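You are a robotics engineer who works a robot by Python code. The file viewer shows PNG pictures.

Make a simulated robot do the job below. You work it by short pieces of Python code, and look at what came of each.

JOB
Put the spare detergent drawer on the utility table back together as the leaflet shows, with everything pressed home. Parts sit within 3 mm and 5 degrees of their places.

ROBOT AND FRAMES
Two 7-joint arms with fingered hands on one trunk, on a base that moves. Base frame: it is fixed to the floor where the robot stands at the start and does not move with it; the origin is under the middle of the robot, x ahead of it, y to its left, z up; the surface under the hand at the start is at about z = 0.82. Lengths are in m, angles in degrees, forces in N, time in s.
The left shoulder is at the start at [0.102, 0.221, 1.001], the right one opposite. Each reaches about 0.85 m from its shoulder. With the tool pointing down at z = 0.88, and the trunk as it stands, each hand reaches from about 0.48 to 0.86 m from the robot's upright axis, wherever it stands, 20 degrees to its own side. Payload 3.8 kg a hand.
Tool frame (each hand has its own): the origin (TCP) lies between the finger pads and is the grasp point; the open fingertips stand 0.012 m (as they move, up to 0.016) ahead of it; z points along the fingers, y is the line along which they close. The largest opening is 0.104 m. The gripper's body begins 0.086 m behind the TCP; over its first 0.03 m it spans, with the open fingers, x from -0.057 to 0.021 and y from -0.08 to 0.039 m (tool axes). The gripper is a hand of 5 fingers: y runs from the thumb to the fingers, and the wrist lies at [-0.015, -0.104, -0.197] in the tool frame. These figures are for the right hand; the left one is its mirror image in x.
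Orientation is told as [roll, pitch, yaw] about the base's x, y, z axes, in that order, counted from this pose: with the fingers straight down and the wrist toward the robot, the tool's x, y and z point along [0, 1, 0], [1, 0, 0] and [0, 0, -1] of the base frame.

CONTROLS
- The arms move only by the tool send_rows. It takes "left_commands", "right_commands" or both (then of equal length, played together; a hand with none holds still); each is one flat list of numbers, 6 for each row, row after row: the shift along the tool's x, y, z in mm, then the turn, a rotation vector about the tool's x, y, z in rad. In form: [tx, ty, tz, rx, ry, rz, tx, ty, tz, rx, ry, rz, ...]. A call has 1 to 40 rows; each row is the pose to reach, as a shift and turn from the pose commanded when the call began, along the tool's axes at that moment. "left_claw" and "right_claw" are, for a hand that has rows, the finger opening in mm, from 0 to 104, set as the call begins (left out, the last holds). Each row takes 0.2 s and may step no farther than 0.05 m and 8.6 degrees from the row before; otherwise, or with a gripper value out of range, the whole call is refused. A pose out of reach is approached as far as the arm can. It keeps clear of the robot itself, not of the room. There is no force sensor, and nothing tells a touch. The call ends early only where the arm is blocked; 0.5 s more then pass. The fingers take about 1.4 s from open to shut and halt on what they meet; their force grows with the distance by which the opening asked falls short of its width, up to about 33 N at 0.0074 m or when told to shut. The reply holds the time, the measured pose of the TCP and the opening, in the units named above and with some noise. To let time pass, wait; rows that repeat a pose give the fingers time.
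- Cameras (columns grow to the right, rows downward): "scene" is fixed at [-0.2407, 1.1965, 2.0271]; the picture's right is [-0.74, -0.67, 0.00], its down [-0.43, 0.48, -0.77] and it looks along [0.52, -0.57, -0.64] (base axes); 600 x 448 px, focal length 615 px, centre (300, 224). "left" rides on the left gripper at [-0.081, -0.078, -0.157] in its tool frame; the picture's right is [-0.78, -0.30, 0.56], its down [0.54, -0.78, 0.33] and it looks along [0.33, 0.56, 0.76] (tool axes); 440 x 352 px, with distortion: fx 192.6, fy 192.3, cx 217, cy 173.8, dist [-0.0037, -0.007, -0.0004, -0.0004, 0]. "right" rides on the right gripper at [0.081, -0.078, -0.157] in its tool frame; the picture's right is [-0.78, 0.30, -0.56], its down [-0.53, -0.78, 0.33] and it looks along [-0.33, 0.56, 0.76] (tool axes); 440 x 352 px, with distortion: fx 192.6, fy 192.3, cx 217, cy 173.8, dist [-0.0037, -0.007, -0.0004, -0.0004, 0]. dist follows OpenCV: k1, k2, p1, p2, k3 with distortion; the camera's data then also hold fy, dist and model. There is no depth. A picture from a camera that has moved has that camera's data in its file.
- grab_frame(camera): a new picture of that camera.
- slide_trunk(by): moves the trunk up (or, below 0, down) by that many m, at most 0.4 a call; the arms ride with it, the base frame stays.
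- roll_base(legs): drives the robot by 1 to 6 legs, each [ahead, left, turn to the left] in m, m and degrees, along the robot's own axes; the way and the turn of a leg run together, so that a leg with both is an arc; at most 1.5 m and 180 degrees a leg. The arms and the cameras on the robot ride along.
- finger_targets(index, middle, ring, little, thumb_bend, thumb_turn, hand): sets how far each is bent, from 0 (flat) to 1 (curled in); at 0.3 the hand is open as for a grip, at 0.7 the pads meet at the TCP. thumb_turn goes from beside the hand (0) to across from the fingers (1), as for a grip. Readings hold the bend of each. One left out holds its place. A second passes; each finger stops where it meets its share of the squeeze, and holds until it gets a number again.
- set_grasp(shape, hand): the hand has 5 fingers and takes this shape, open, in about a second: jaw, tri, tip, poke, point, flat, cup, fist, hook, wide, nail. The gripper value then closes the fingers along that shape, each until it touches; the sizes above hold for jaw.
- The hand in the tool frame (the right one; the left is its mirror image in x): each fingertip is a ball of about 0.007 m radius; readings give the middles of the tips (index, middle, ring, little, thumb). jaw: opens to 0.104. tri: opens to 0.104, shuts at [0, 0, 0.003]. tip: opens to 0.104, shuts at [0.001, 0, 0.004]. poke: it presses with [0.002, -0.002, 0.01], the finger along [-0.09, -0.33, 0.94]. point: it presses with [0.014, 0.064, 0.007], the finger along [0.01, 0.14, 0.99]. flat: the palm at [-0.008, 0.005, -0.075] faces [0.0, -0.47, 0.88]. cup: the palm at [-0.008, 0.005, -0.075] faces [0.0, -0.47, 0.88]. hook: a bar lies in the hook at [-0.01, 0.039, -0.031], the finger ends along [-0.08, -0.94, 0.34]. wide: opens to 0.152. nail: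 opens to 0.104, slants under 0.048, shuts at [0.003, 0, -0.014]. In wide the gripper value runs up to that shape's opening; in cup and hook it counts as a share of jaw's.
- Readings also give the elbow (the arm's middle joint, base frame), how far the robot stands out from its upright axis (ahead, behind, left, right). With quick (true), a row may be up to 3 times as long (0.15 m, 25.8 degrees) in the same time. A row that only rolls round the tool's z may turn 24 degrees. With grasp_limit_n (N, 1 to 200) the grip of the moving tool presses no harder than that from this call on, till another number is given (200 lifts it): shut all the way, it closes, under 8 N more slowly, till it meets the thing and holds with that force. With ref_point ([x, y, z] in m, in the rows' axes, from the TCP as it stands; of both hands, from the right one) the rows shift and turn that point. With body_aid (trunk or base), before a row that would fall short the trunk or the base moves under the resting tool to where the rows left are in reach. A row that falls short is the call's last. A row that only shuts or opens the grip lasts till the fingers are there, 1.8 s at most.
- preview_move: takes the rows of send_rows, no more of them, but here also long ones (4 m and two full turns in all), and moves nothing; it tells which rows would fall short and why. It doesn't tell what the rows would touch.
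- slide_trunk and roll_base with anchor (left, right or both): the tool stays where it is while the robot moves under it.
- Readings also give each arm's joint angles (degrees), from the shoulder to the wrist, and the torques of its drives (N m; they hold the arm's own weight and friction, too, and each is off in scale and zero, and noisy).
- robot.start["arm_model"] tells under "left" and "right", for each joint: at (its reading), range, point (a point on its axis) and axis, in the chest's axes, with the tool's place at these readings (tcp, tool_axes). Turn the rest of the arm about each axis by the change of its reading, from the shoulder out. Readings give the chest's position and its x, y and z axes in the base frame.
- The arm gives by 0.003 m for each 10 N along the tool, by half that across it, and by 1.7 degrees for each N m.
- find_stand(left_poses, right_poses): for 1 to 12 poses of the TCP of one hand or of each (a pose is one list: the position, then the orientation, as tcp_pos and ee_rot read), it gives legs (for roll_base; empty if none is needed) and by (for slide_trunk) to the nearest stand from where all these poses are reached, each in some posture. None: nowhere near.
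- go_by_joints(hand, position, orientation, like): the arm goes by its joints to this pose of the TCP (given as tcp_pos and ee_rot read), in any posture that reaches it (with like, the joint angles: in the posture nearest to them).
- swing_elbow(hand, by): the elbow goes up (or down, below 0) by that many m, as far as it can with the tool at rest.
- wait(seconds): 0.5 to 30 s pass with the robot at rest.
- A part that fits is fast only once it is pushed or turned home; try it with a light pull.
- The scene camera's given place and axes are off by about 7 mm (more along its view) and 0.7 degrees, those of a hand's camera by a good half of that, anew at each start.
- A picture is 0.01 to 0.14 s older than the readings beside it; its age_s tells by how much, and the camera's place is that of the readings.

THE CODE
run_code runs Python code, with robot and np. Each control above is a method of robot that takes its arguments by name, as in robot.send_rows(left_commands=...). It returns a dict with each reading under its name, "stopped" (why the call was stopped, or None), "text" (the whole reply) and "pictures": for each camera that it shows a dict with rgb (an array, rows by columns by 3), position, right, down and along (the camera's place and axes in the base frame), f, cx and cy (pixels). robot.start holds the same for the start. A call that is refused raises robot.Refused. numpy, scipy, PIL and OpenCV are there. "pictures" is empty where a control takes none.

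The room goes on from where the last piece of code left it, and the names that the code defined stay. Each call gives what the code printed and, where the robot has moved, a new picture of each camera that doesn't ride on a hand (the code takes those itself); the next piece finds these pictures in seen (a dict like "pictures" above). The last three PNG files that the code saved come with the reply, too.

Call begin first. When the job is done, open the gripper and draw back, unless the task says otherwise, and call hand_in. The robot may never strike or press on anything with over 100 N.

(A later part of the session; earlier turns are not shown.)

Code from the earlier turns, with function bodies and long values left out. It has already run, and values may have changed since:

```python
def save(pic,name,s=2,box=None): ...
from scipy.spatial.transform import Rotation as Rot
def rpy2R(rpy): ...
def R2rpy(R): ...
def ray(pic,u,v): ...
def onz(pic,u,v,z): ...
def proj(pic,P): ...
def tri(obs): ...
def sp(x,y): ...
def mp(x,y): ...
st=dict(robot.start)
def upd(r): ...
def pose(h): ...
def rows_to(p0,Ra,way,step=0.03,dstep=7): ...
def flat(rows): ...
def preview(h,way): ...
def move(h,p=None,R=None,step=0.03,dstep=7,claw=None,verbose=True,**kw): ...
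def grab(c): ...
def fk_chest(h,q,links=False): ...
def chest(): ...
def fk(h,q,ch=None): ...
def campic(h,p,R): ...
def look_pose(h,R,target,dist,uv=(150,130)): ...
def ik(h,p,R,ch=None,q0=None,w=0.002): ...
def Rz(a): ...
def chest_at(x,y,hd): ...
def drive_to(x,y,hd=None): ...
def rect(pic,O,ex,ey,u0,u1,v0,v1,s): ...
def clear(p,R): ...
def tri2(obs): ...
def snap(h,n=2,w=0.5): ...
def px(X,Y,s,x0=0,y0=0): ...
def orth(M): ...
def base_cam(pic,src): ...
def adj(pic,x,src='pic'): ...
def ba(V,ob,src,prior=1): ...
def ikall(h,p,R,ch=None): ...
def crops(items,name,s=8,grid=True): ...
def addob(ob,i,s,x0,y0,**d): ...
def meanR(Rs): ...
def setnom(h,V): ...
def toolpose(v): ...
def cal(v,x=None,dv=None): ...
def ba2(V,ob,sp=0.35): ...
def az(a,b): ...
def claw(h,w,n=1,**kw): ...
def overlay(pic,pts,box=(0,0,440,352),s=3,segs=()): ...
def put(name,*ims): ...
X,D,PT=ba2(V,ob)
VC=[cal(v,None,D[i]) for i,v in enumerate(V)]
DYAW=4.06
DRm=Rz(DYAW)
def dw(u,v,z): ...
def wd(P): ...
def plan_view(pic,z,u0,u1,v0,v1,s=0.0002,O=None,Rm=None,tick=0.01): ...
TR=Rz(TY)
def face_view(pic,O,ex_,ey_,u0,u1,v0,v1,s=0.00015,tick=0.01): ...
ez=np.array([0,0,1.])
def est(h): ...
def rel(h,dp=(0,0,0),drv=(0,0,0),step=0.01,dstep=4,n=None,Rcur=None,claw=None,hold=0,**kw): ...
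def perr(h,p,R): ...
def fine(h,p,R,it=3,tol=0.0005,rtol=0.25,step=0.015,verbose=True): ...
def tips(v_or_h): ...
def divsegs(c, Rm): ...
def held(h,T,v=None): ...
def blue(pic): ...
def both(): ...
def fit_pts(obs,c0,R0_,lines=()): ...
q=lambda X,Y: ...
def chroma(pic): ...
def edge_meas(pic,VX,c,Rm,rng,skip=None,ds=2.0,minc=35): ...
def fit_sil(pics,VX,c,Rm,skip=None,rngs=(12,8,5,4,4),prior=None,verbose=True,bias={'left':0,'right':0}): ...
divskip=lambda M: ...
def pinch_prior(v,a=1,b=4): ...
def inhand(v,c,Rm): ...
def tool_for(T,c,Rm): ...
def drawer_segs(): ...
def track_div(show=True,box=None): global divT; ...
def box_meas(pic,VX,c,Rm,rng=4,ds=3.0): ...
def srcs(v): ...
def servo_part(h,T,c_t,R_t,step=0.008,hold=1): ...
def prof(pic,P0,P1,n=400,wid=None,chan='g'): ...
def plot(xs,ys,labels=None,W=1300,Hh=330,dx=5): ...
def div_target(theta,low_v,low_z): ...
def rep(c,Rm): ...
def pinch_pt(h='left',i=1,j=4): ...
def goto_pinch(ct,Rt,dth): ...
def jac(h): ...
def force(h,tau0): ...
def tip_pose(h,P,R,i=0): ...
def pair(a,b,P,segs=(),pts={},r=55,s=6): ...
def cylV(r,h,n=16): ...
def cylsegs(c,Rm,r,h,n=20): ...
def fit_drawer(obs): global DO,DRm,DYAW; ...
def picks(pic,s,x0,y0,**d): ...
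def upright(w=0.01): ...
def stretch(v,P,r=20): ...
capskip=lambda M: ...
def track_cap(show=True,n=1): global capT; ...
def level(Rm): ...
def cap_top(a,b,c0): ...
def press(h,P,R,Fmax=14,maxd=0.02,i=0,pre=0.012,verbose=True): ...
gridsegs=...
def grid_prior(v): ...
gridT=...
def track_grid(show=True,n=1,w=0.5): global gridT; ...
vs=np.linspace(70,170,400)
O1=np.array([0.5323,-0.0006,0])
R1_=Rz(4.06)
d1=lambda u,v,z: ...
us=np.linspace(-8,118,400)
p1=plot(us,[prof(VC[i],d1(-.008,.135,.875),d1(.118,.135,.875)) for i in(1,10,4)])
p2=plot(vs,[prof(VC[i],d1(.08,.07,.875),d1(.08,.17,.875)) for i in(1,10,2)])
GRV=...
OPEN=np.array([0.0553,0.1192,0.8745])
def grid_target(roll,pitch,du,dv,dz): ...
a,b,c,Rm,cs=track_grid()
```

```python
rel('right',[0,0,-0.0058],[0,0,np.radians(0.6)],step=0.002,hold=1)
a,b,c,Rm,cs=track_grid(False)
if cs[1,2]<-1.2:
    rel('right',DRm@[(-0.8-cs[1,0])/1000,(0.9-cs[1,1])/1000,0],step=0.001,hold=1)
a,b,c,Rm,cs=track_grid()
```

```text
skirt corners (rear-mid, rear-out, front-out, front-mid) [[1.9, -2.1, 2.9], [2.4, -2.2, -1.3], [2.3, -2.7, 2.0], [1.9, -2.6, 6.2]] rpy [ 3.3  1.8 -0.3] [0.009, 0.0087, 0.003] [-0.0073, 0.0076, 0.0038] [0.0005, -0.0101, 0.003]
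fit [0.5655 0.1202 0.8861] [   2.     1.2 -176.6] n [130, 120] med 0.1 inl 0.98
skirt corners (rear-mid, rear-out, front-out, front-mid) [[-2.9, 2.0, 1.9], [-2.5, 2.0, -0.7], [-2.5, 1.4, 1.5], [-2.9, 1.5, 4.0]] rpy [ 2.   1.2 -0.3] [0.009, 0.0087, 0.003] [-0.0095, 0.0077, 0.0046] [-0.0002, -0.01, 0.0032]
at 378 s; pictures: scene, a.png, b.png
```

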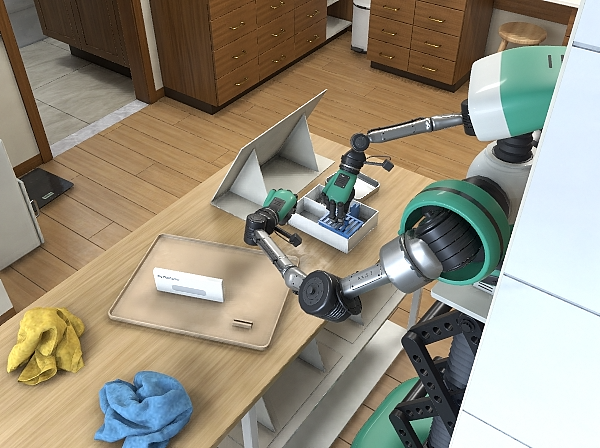

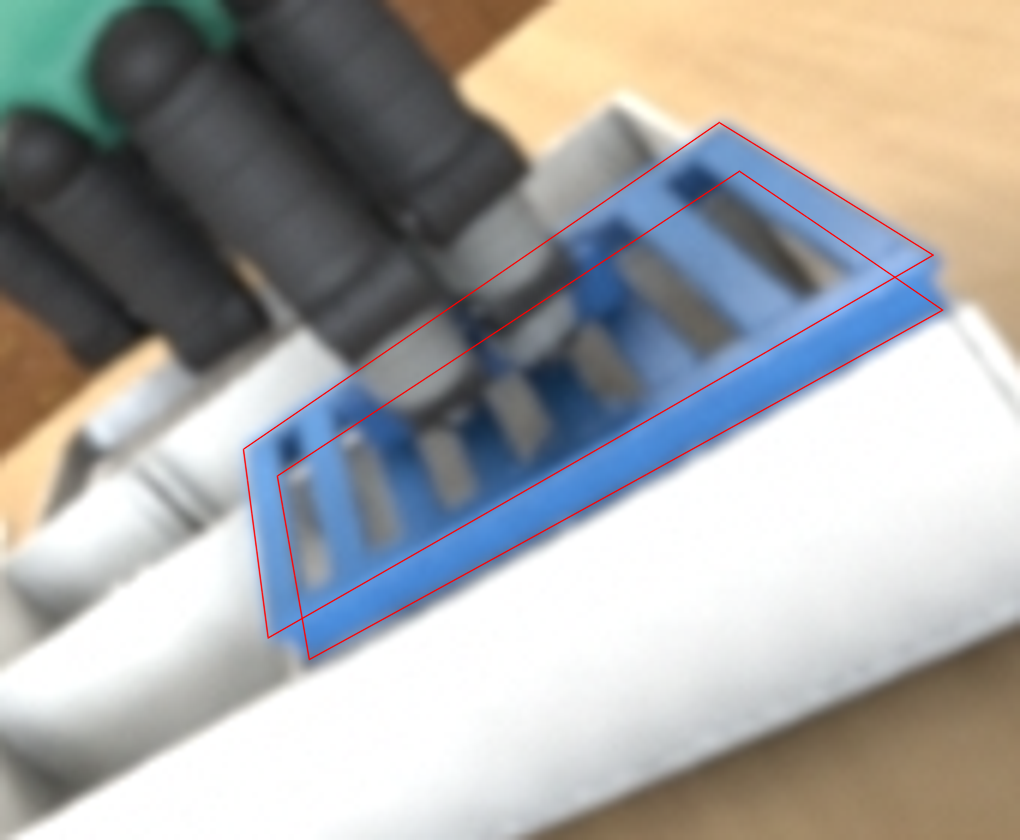

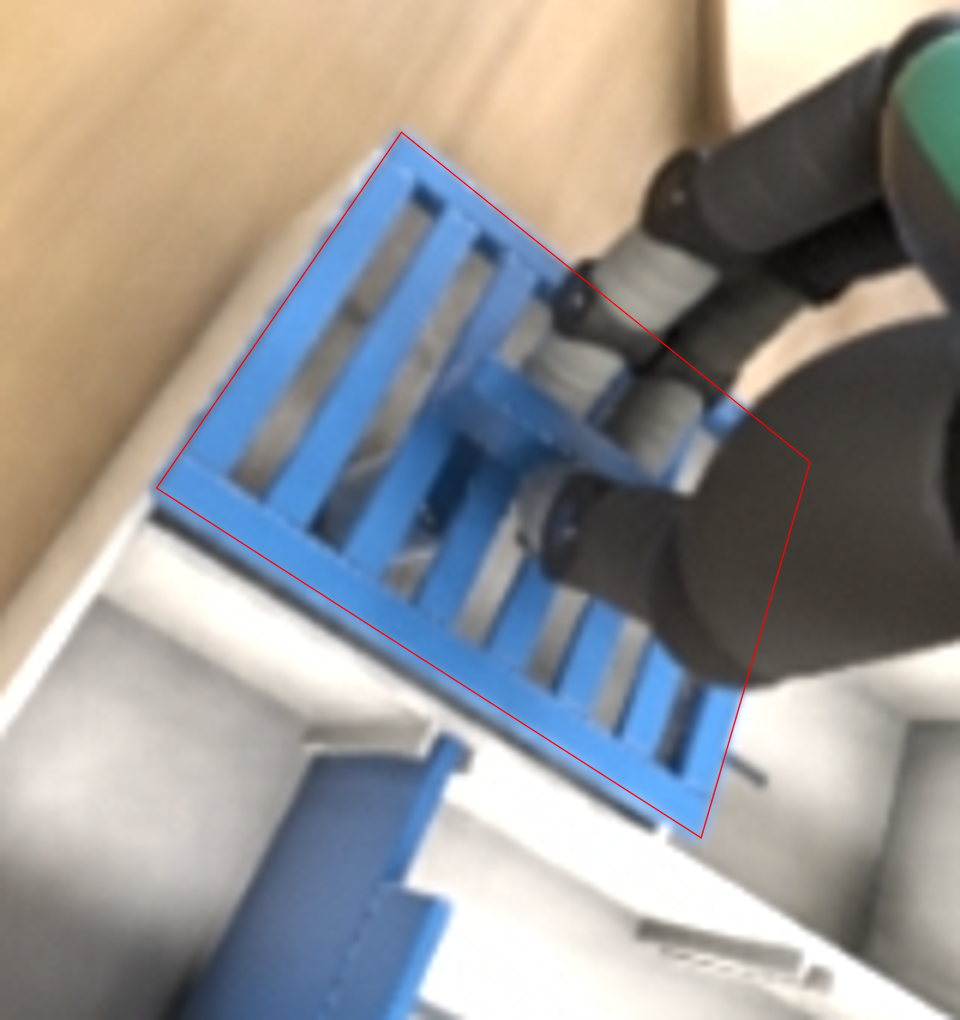

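```python
rel('right',DRm@[0.003,-0.003,0],step=0.001,hold=1)
a,b,c,Rm,cs=track_grid(False)
rel('right',DRm@[0,0,-0.003],step=0.001,hold=1)
a,b,c,Rm,cs=track_grid()
```

```text
skirt corners (rear-mid, rear-out, front-out, front-mid) [[-0.4, -1.5, 1.1], [-0.6, -1.6, -2.8], [-0.7, -1.1, 0.2], [-0.4, -1.0, 4.0]] rpy [3.  1.6 0.3] [0.009, 0.0087, 0.003] [-0.0095, 0.0077, 0.0046] [-0.0002, -0.01, 0.0032]
fit [0.5685 0.118  0.8842] [   2.     1.  -175.9] n [128, 121] med 0.17 inl 0.86
skirt corners (rear-mid, rear-out, front-out, front-mid) [[0.3, -1.0, 0.1], [-0.1, -1.1, -2.4], [-0.1, -0.4, -0.7], [0.3, -0.3, 1.9]] rpy [2.  1.  0.4] [0.009, 0.0087, 0.003] [-0.0095, 0.0077, 0.0046] [-0.0002, -0.01, 0.0032]
at 382 s; pictures: scene, a.png, b.png
```

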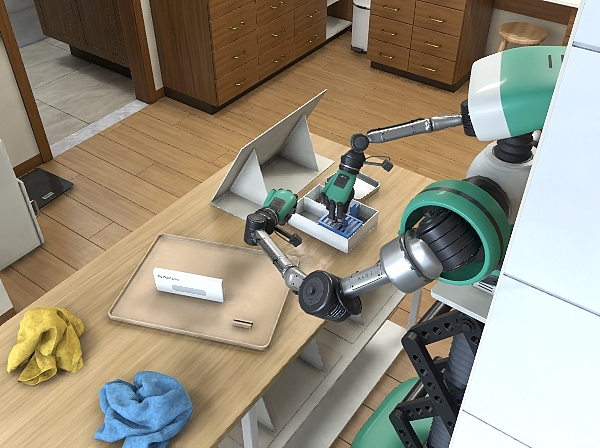

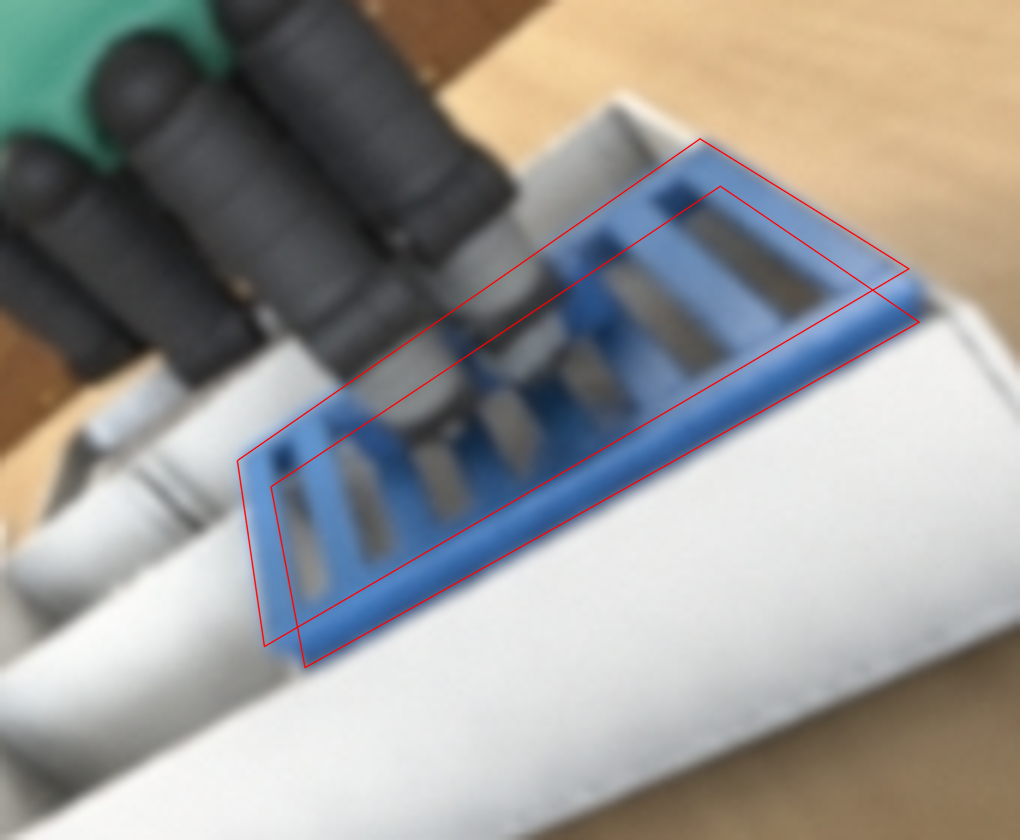

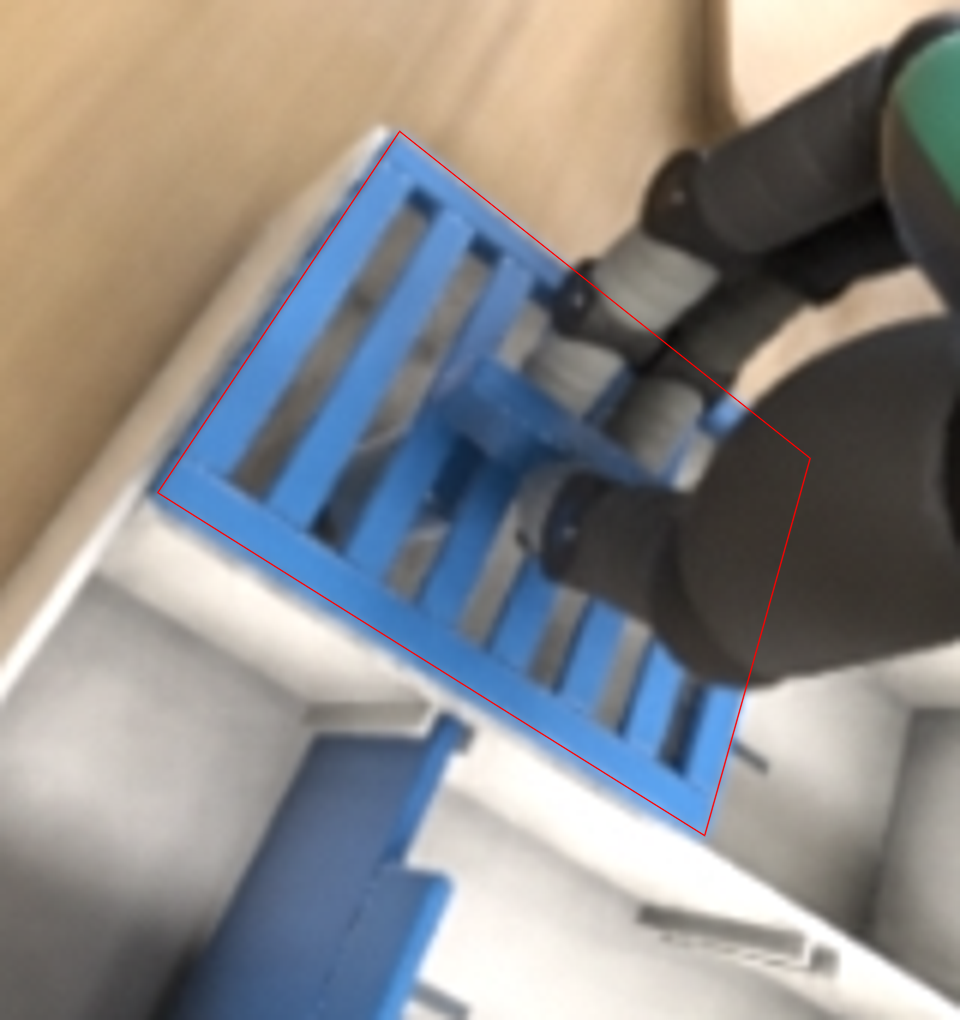

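```python
def track_grid2(show=True,n=1,w=0.5):
    global gridT
    if w: upd(robot.wait(seconds=w))
    a=cal(snap('left',n,0)); b=cal(snap('right',n,0)); c,Rm=held('right',gridT,b)
    VX=GRV[GRV[:,2]>-0.005]
    c,Rm=fit_sil([a,b],VX,c,Rm,lambda M:M[2]<-0.002,rngs=(4,3,3),verbose=show); gridT=inhand(b,c,Rm)
    cs=np.array([(wd(c+Rm@[-su*.0517,-sv*.0365,-.010])-OPEN-[su*.0517,sv*.0365,0])*1000 for su,sv in((-1,-1),(-1,1),(1,1),(1,-1))])
    print('skirt corners',cs.round(1).tolist(),'rpy',Rot.from_matrix(Rz(DYAW+180).T@Rm).as_euler('xyz',degrees=True).round(1),st['right_fingertips'][0],st['right_fingertips'][1],st['right_fingertips'][4])
    if show:
        put('a.png',overlay(a,{},(lambda u:(u[0]-85,u[1]-70,u[0]+85,u[1]+70))(proj(a,dw(*OPEN))[0].astype(int)),6,gridsegs(c,Rm)[:4]))
        put('b.png',overlay(b,{},(120,130,280,300),6))
    return a,b,c,Rm,cs
a,b,c,Rm,cs=track_grid2(False,w=0)
rel('right',DRm@[-0.001,0.0013,0],step=0.001,hold=1)
a,b,c,Rm,cs=track_grid2(False)
rel('right',DRm@[0,0,-0.0035],Rz(DYAW+180)@np.radians([-2.5,-1.6,-0.2]),n=4,hold=1)
a,b,c,Rm,cs=track_grid2()
```

```text
skirt corners [[0.0, -0.3, -0.3], [-0.4, -0.5, -5.6], [-0.4, 0.3, -2.6], [-0.0, 0.5, 2.6]] rpy [4.1 1.7 0.5] [0.009, 0.0087, 0.003] [-0.0095, 0.0077, 0.0046] [-0.0002, -0.01, 0.0032]
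skirt corners [[-0.2, -0.8, -1.5], [-0.8, -1.0, -6.1], [-0.8, 0.0, -2.7], [-0.3, 0.2, 1.9]] rpy [3.6 1.9 0.5] [0.009, 0.0087, 0.003] [-0.0095, 0.0077, 0.0046] [-0.0002, -0.01, 0.0032]
fit [0.5673 0.1203 0.8795] [   1.9    0.6 -175.8] n [66, 31] med 0.11 inl 0.99
skirt corners [[-0.7, 1.3, -4.3], [-1.3, 1.2, -6.8], [-1.3, 2.1, -5.8], [-0.7, 2.1, -3.3]] rpy [1.9 0.6 0.5] [0.009, 0.0087, 0.003] [-0.0095, 0.0077, 0.0046] [-0.0002, -0.01, 0.0032]
at 385 s; pictures: scene, a.png, b.png
```

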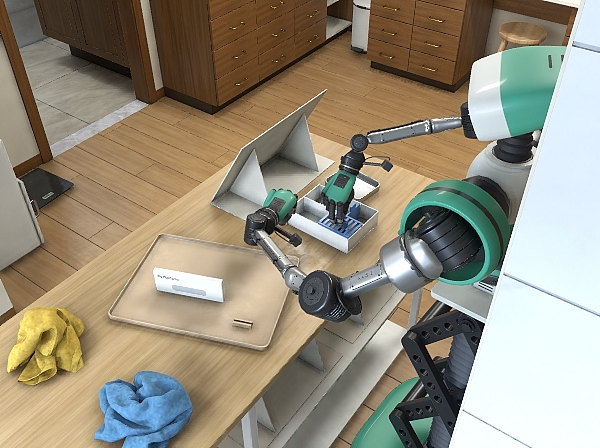

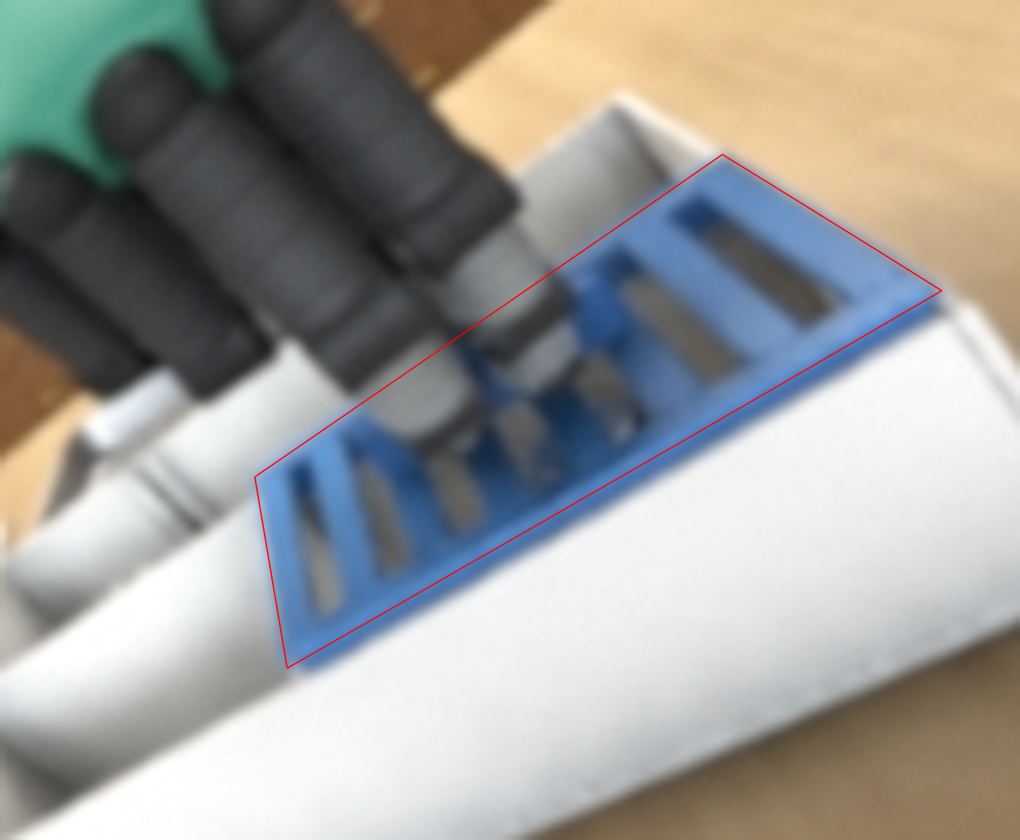

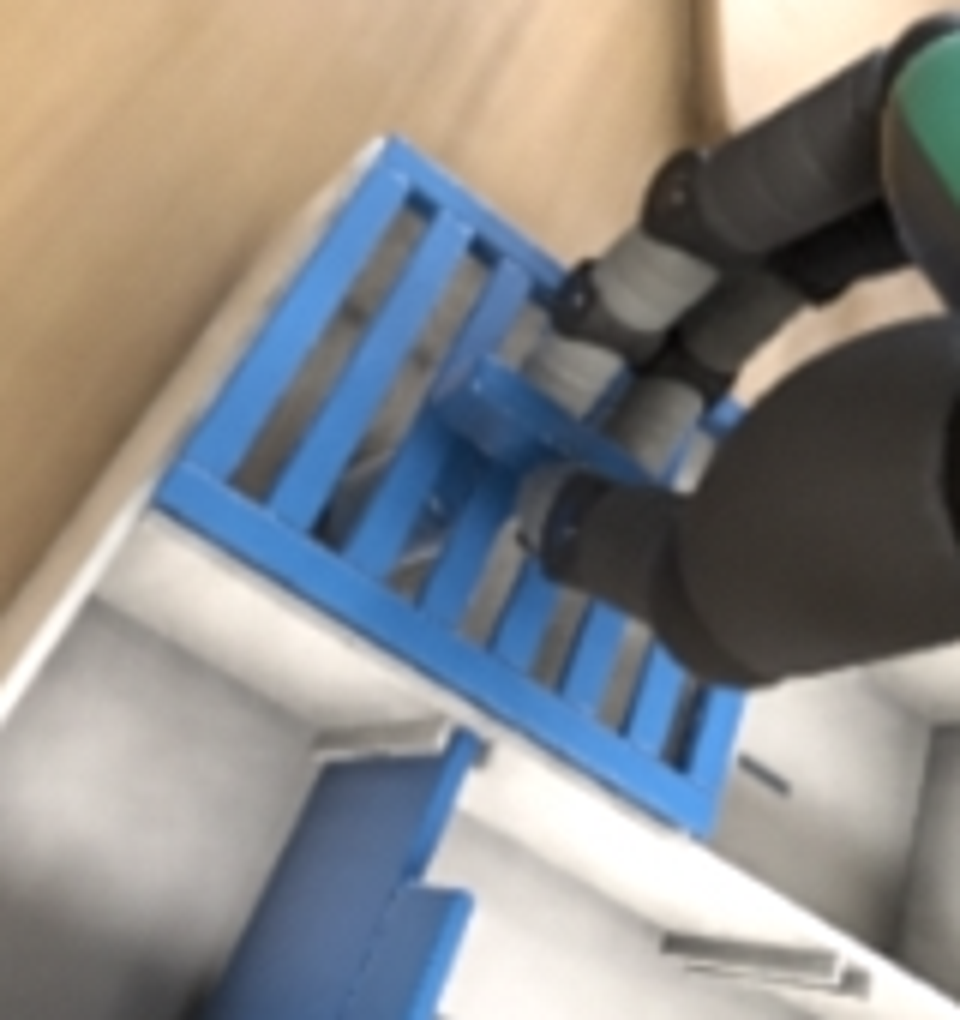

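```python
rel('right',DRm@[0.0004,-0.0008,-0.003],Rz(DYAW+180)@np.radians([-1.2,-0.7,-0.3]),n=3,hold=1)
a,b,c,Rm,cs=track_grid2(False)
claw('right',20); upd(robot.wait(seconds=0.5))
rel('right',[0,0,0.04],step=0.008); upd(robot.wait(seconds=0.5))
a,b=both()
def grid_now(a,b,c,Rm):
    c,Rm=fit_sil([a,b],GRV[GRV[:,2]>-0.005],c,Rm,None,rngs=(4,3,3)); print('grid top centre in drawer',wd(c)*1000,Rot.from_matrix(Rz(DYAW+180).T@Rm).as_euler('xyz',degrees=True).round(1)); return c,Rm
c,Rm=grid_now(a,b,c,Rm)
put('a.png',overlay(a,{},(lambda u:(u[0]-85,u[1]-70,u[0]+85,u[1]+70))(proj(a,dw(*OPEN))[0].astype(int)),6))
put('b.png',overlay(b,{},(110,150,270,320),6))
```

```text
skirt corners [[-1.6, 0.9, -7.5], [-2.2, 0.9, -8.4], [-2.2, 1.7, -8.2], [-1.6, 1.7, -7.3]] rpy [0.7 0.1 0.5] [0.009, 0.0087, 0.003] [-0.0095, 0.0077, 0.0046] [-0.0002, -0.01, 0.0032]
fit [0.567  0.1201 0.8777] [  -0.3    0.1 -176. ] n [145, 136] med 0.19 inl 0.82
grid top centre in drawer [ 53.8872 121.0847 877.7148] [-0.3  0.1  0.3]
at 390 s; pictures: scene, a.png, b.png
```

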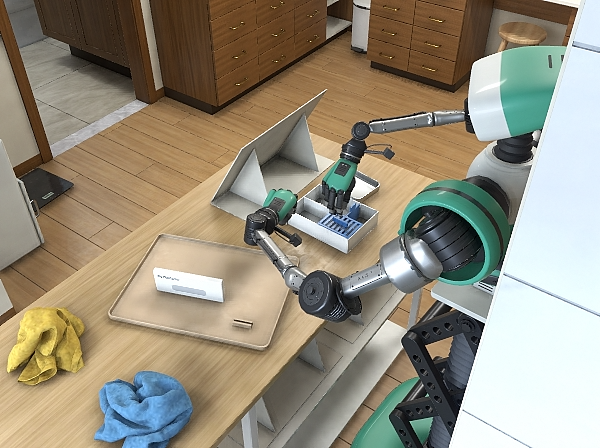

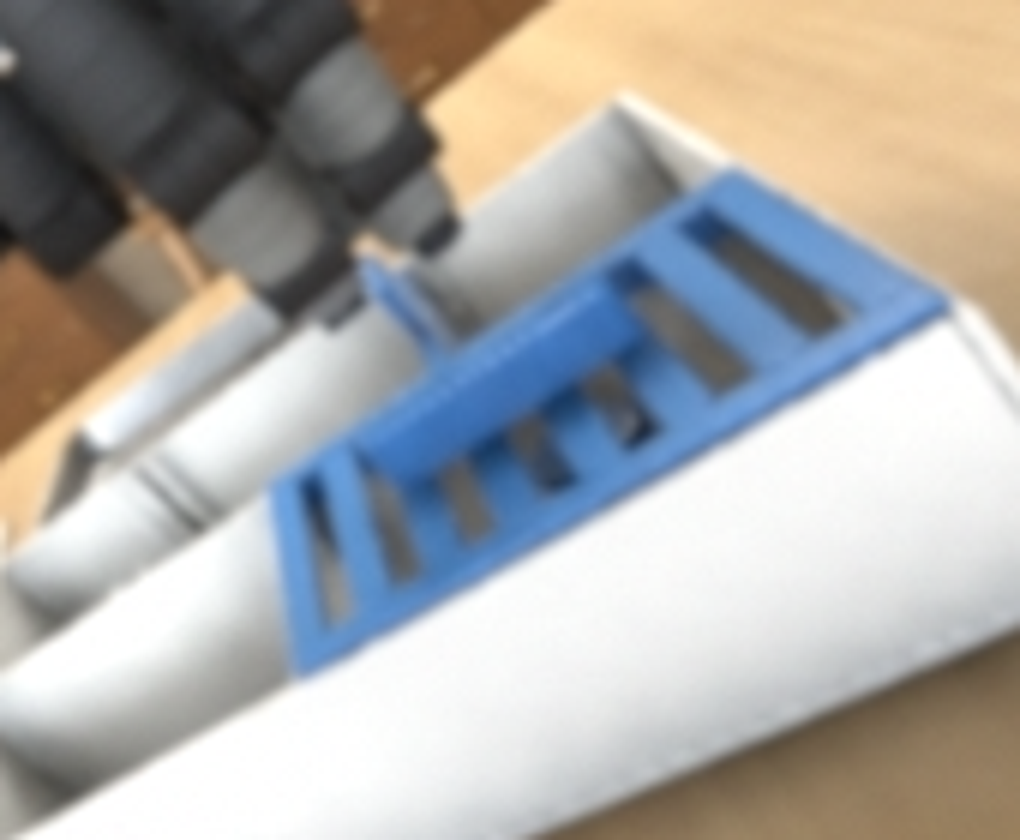

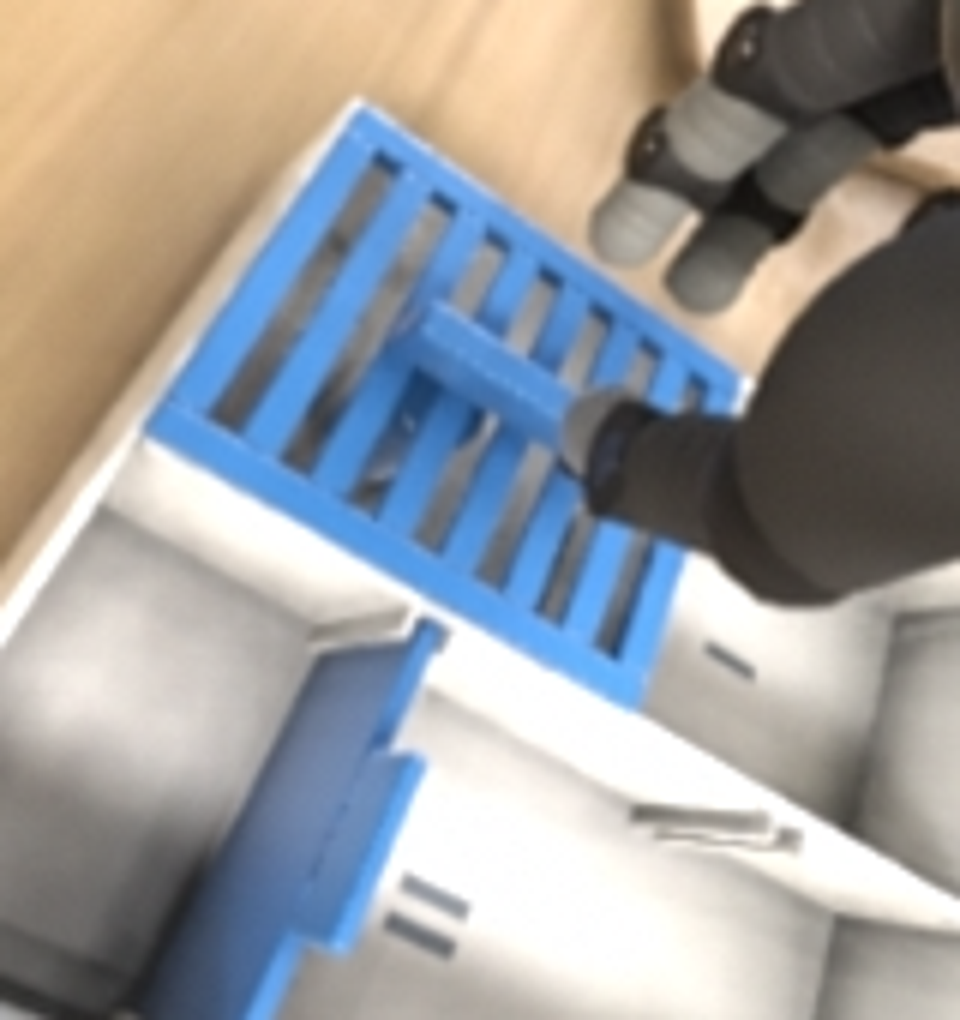

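```python
cG,RG_=c,Rm
rel('right',[0,0,0.03]); upd(robot.set_grasp(shape='poke',hand='right')); upd(robot.wait(seconds=1.0)); print(st['right_fingertips'])
Rp=rpy2R([0,-20,25]); P=cG+[0,0,0.014]
t=preview('right',[(tip_pose('right',P+[0,0,0.05],Rp),Rp),(tip_pose('right',P,Rp),Rp)]); print(t)
if 'every row' in t:
    move('right',tip_pose('right',P+[0,0,0.05],Rp),Rp)
    d=press('right',P,Rp,Fmax=13)
    a1,b1=both()
    rel('right',[0,0,d],step=0.002); rel('right',[0,0,0.05]); upd(robot.wait(seconds=0.5)); a,b=both()
    cG,RG_=grid_now(a,b,cG,RG_)
    bx=(lambda u:(u[0]-85,u[1]-70,u[0]+85,u[1]+70))(proj(a,dw(*OPEN))[0].astype(int))
    put('a.png',overlay(a1,{},bx,4),overlay(a,{},bx,4))
```

```text
[[0.0013, -0.0001, 0.0025], [-0.0086, -0.0043, -0.0464], [-0.0247, -0.0072, -0.0553], [-0.0372, -0.0081, -0.0616], [0.0063, -0.0032, -0.0412]]
every row is in reach
right fingertips at the last pose, as now bent (base frame): [[0.567, 0.121, 0.89], [0.552, 0.103, 0.936], [0.554, 0.086, 0.942], [0.556, 0.073, 0.949], [0.549, 0.117, 0.931]]
right at [0.5656 0.119  0.9418] [  0.1 -20.3  24.6] err mm [-1.2714  0.3762 -2.2982] deg 0.48 open 0.0
4 [0.3 0.3 8.5] [0.0013, -0.0001, 0.0025] [ 0.3  1.6 -1.6]
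6 [0.3 0.4 8.4] [0.0013, -0.0001, 0.0025] [-1.  -0.7 -2.9]
8 [0.3 0.4 8.3] [0.0013, -0.0001, 0.0025] [ 1.4  1.7 -6.9]
10 [0.9 1.5 7.9] [0.0019, 0.0009, 0.0031] [  2.5   3.7 -11.3]
12 [2.3 2.7 9.4] [0.0018, 0.0025, 0.0022] [  2.1   3.8 -15.5]
fit [0.5659 0.1205 0.8781] [  -0.1   -0.5 -176.4] n [146, 146] med 0.31 inl 0.87
grid top centre in drawer [ 52.7917 121.5547 878.0753] [-0.1 -0.5 -0.1]
at 406 s; pictures: scene, a.png
```

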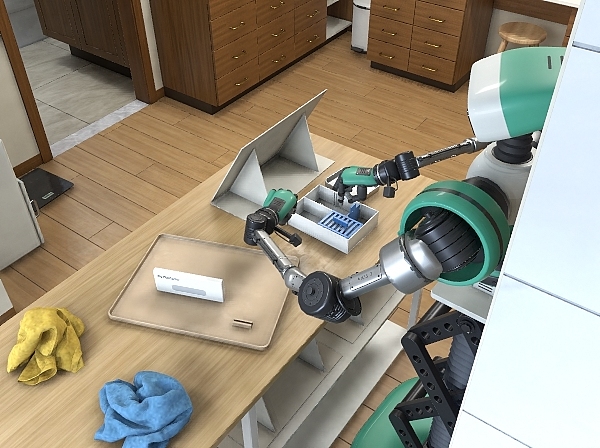

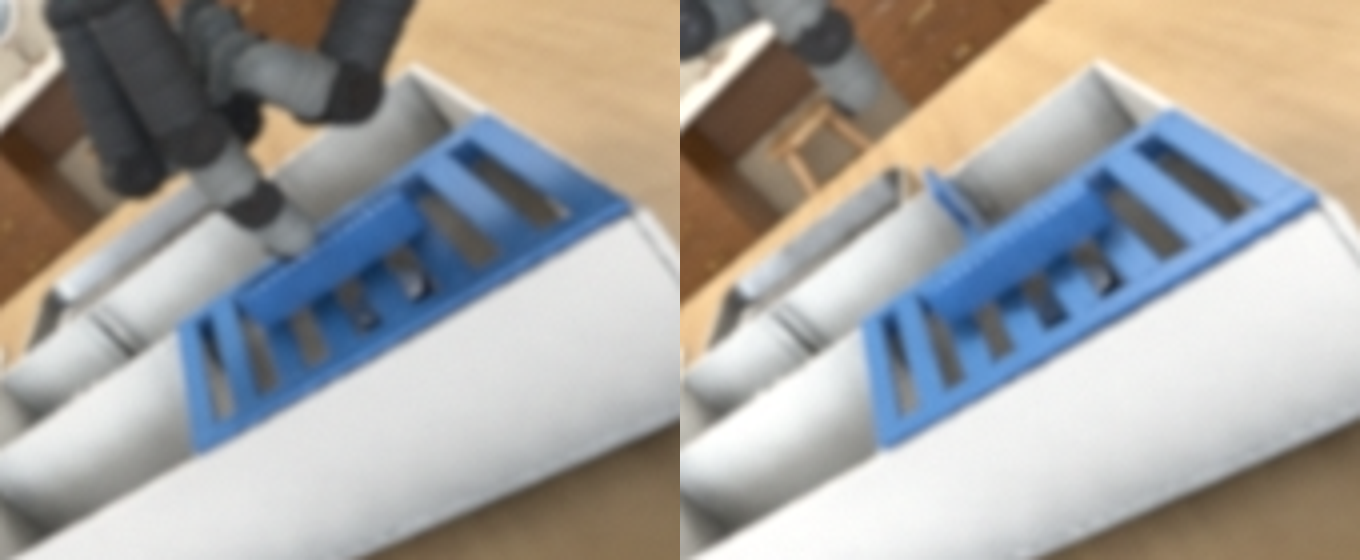

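```python
rel('right',[0,-0.05,0.05]); move('right',[0.58,-0.1,1.02],rpy2R([0,-10,55]))
pC=(PT['pAb']+PT['pBb'])/2+TR[:,1]*0.008; print(pC)
fC=dw(0.228,0.08,0.89); print(fC)
def chest_low(dz):
    # interpolate between the start posture (-0.25) and now
    t=dz/-0.25; c,C=chest(); hd=st['robot x, y, heading'][2]
    return c+Rz(hd)@np.array([0.083*t,0,-0.2636*t]), C@Rot.from_euler('y',17*t,degrees=True).as_matrix()
for dz in(0,-0.15):
    ch=chest_low(dz)
    for roll in(0,-25,-45):
        R=rpy2R([roll,0,117.65]); print(dz,'roll',roll,'wrist',(pC+R@[0.015,-.104,-.197]).round(2),ikall('left',pC-[0,0,.015],R,ch))
    print(dz,'left -62',ikall('left',pC-[0,0,.015],rpy2R([0,0,-62.35]),ch))
```

```text
right at [ 0.5801 -0.1022  1.0187] [  0.1 -10.   55.1] err mm [ 0.1 -2.2 -1.3] deg 0.15 open 0.0
[0.7151 0.5576 0.9007]
[0.7434 0.0903 0.89  ]
0 roll 0 wrist [0.75 0.46 1.1 ] []
0 roll -25 wrist [0.68 0.42 1.07] [([52, 2, -8, 35, -37, -85, 130], 25.0), ([67, -19, 79, 35, 60, 63, -55], 4.0), ([77, 17, -109, 35, -122, 81, -25], 33.0)]
0 roll -45 wrist [0.63 0.4  1.03] [([38, 1, -8, 52, -50, -78, 144], 24.0), ([84, -23, 136, 52, -22, 40, -6], 0.0), ([77, 22, -117, 52, -135, 80, 4], 29.0)]
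0 left -62 []
-0.15 roll 0 wrist [0.75 0.46 1.1 ] [([107, 25, -110, 45, 78, -106, 131], 9.0), ([83, -16, 48, 45, 91, 102, -92], 7.0), ([109, 25, -115, 45, -97, 104, -49], 11.0)]
-0.15 roll -25 wrist [0.68 0.42 1.07] [([55, -7, 7, 77, -56, -104, 100], 11.0), ([113, 37, -117, 77, -113, 97, -17], 18.0)]
-0.15 roll -45 wrist [0.63 0.4  1.03] [([42, -2, -3, 90, -54, -96, 116], 19.0), ([113, 40, -121, 90, -128, 97, 4], 18.0)]
-0.15 left -62 [([82, 48, -57, 53, 102, -81, -66], 34.0), ([113, -2, 118, 53, 99, 90, 65], 21.0), ([92, 51, -76, 53, -65, 75, 112], 40.0)]
at 410 s; pictures: scene
```

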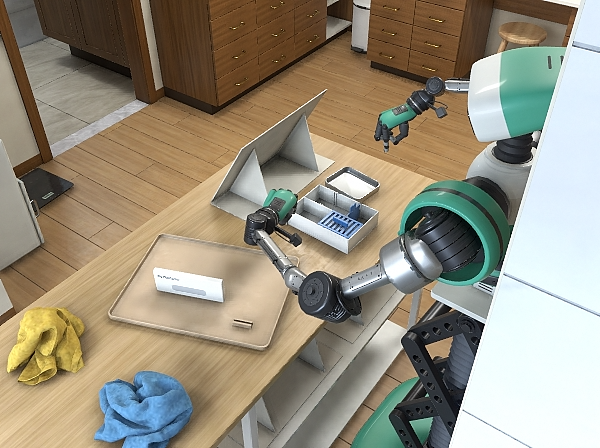

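```python
for dz in(0,-0.05,-0.1):
    ch=chest_low(dz)
    for roll in(-10,-15,-20,-25):
        o=[]
        for P,yaw,q0 in((pC-[0,0,.018],117.65,[52,2,-8,35,-37,-85,130]),(pC+[0,0,.05],117.65,[52,2,-8,35,-37,-85,130]),(fC-[0,0,0.01],3.7,[55,0,-60,40,10,-60,40]),(fC+[0,0,0.06],3.7,[55,0,-60,40,10,-60,40])):
            q,e,m=ik('left',P,rpy2R([roll,0,yaw]),ch,q0); o.append((list(map(int,q)),e,m))
        print(dz,roll,o)
```

```text
0 -10 [([67, 2, -4, 11, -33, -83, 123], 0.0152, 9.0), ([73, 1, 4, 12, -41, -90, 119], 0.0027, 10.0), ([68, -21, -77, 13, 41, -39, 53], 0.0021, 2.0), ([73, -9, -80, 38, 43, -53, 61], 0.0, 14.0)]
0 -15 [([66, 1, -6, 11, -33, -81, 128], 0.0065, 9.0), ([62, 0, 2, 31, -41, -94, 117], 0.0, 21.0), ([67, -14, -79, 24, 43, -39, 57], 0.0001, 9.0), ([72, -5, -79, 43, 44, -50, 63], 0.0, 18.0)]
0 -20 [([61, 3, -14, 21, -28, -84, 131], 0.0001, 19.0), ([56, 0, 1, 42, -42, -94, 118], 0.0, 21.0), ([65, -9, -78, 30, 44, -37, 59], 0.0001, 14.0), ([70, -2, -78, 47, 44, -47, 64], 0.0, 21.0)]
0 -25 [([53, 2, -8, 34, -36, -85, 131], 0.0, 25.0), ([51, 0, -1, 49, -43, -93, 120], 0.0, 22.0), ([64, -6, -77, 34, 46, -33, 60], 0.0, 17.0), ([68, 1, -76, 49, 45, -44, 65], 0.0, 24.0)]
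-0.05 -10 [([65, -1, 8, 31, -45, -96, 113], 0.0, 19.0), ([67, -6, 18, 41, -58, -101, 103], 0.0, 14.0), ([74, -6, -80, 45, 39, -55, 65], 0.0, 17.0), ([81, -3, -81, 53, 45, -62, 66], 0.0, 20.0)]
-0.05 -15 [([58, -1, 4, 42, -44, -96, 114], 0.0, 19.0), ([61, -5, 12, 50, -53, -101, 105], 0.0, 14.0), ([72, -2, -79, 49, 39, -52, 67], 0.0, 21.0), ([79, 1, -80, 57, 45, -59, 68], 0.0, 24.0)]
-0.05 -20 [([53, -1, 2, 50, -44, -95, 116], 0.0, 20.0), ([56, -4, 7, 57, -51, -101, 107], 0.0, 14.0), ([71, 0, -77, 52, 40, -49, 68], 0.0, 23.0), ([77, 4, -78, 60, 45, -56, 69], 0.0, 27.0)]
-0.05 -25 [([49, -1, 0, 55, -44, -94, 119], 0.0, 21.0), ([52, -4, 4, 63, -50, -99, 110], 0.0, 16.0), ([69, 3, -76, 55, 40, -45, 69], 0.0, 26.0), ([75, 6, -76, 62, 45, -52, 70], 0.0, 29.0)]
-0.1 -10 [([64, -6, 16, 50, -56, -103, 101], 0.0, 12.0), ([70, -10, 21, 54, -65, -106, 93], 0.0, 9.0), ([82, 0, -81, 58, 42, -63, 69], 0.0, 23.0), ([90, 1, -81, 62, 48, -69, 69], 0.0, 24.0)]
-0.1 -15 [([59, -6, 11, 57, -53, -102, 103], 0.0, 13.0), ([65, -9, 16, 61, -61, -106, 95], 0.0, 9.0), ([80, 3, -79, 62, 41, -60, 71], 0.0, 26.0), ([86, 4, -77, 65, 47, -66, 70], 0.0, 27.0)]
-0.1 -20 [([55, -5, 7, 63, -51, -101, 106], 0.0, 14.0), ([60, -8, 11, 67, -58, -105, 98], 0.0, 10.0), ([78, 5, -77, 65, 41, -57, 72], 0.0, 28.0), ([81, 5, -70, 68, 42, -66, 69], 0.0, 28.0)]
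-0.1 -25 [([51, -4, 4, 68, -50, -100, 109], 0.0, 15.0), ([56, -7, 7, 72, -56, -104, 101], 0.0, 11.0), ([75, 8, -74, 67, 40, -54, 72], 0.0, 31.0), ([80, 8, -70, 71, 44, -61, 71], 0.0, 31.0)]
at 410 s; pictures: none, as the robot has not moved
```

```python
pB0=(PT['pAb']+PT['pBb'])/2; pB0=np.r_[pB0[:2],0.8255]
put('a.png',np.vstack([face_view(VC[7],pB0-TR[:,1]*d_,TR[:,0],ez,-0.105,0.105,-0.01,0.09,0.00018) for d_ in(0.0,0.009)]))
put('b.png',np.vstack([plan_view(VC[i],z_,-0.105,0.105,-0.025,0.03,0.00018,pB0,TR) for i,z_ in((6,0.9),(6,0.883),(9,0.9),(9,0.883))]))
put('c.png',face_view(VC[6],pB0-TR[:,0]*0.093,-TR[:,1],ez,-0.03,0.025,-0.01,0.09,0.00012),face_view(VC[5],pB0-TR[:,0]*0.093,-TR[:,1],ez,-0.03,0.025,-0.01,0.09,0.00012),face_view(VC[7],pB0-TR[:,0]*0.093,-TR[:,1],ez,-0.03,0.025,-0.01,0.09,0.00012))
```

```text
at 410 s; pictures: a.png, b.png, c.png
```

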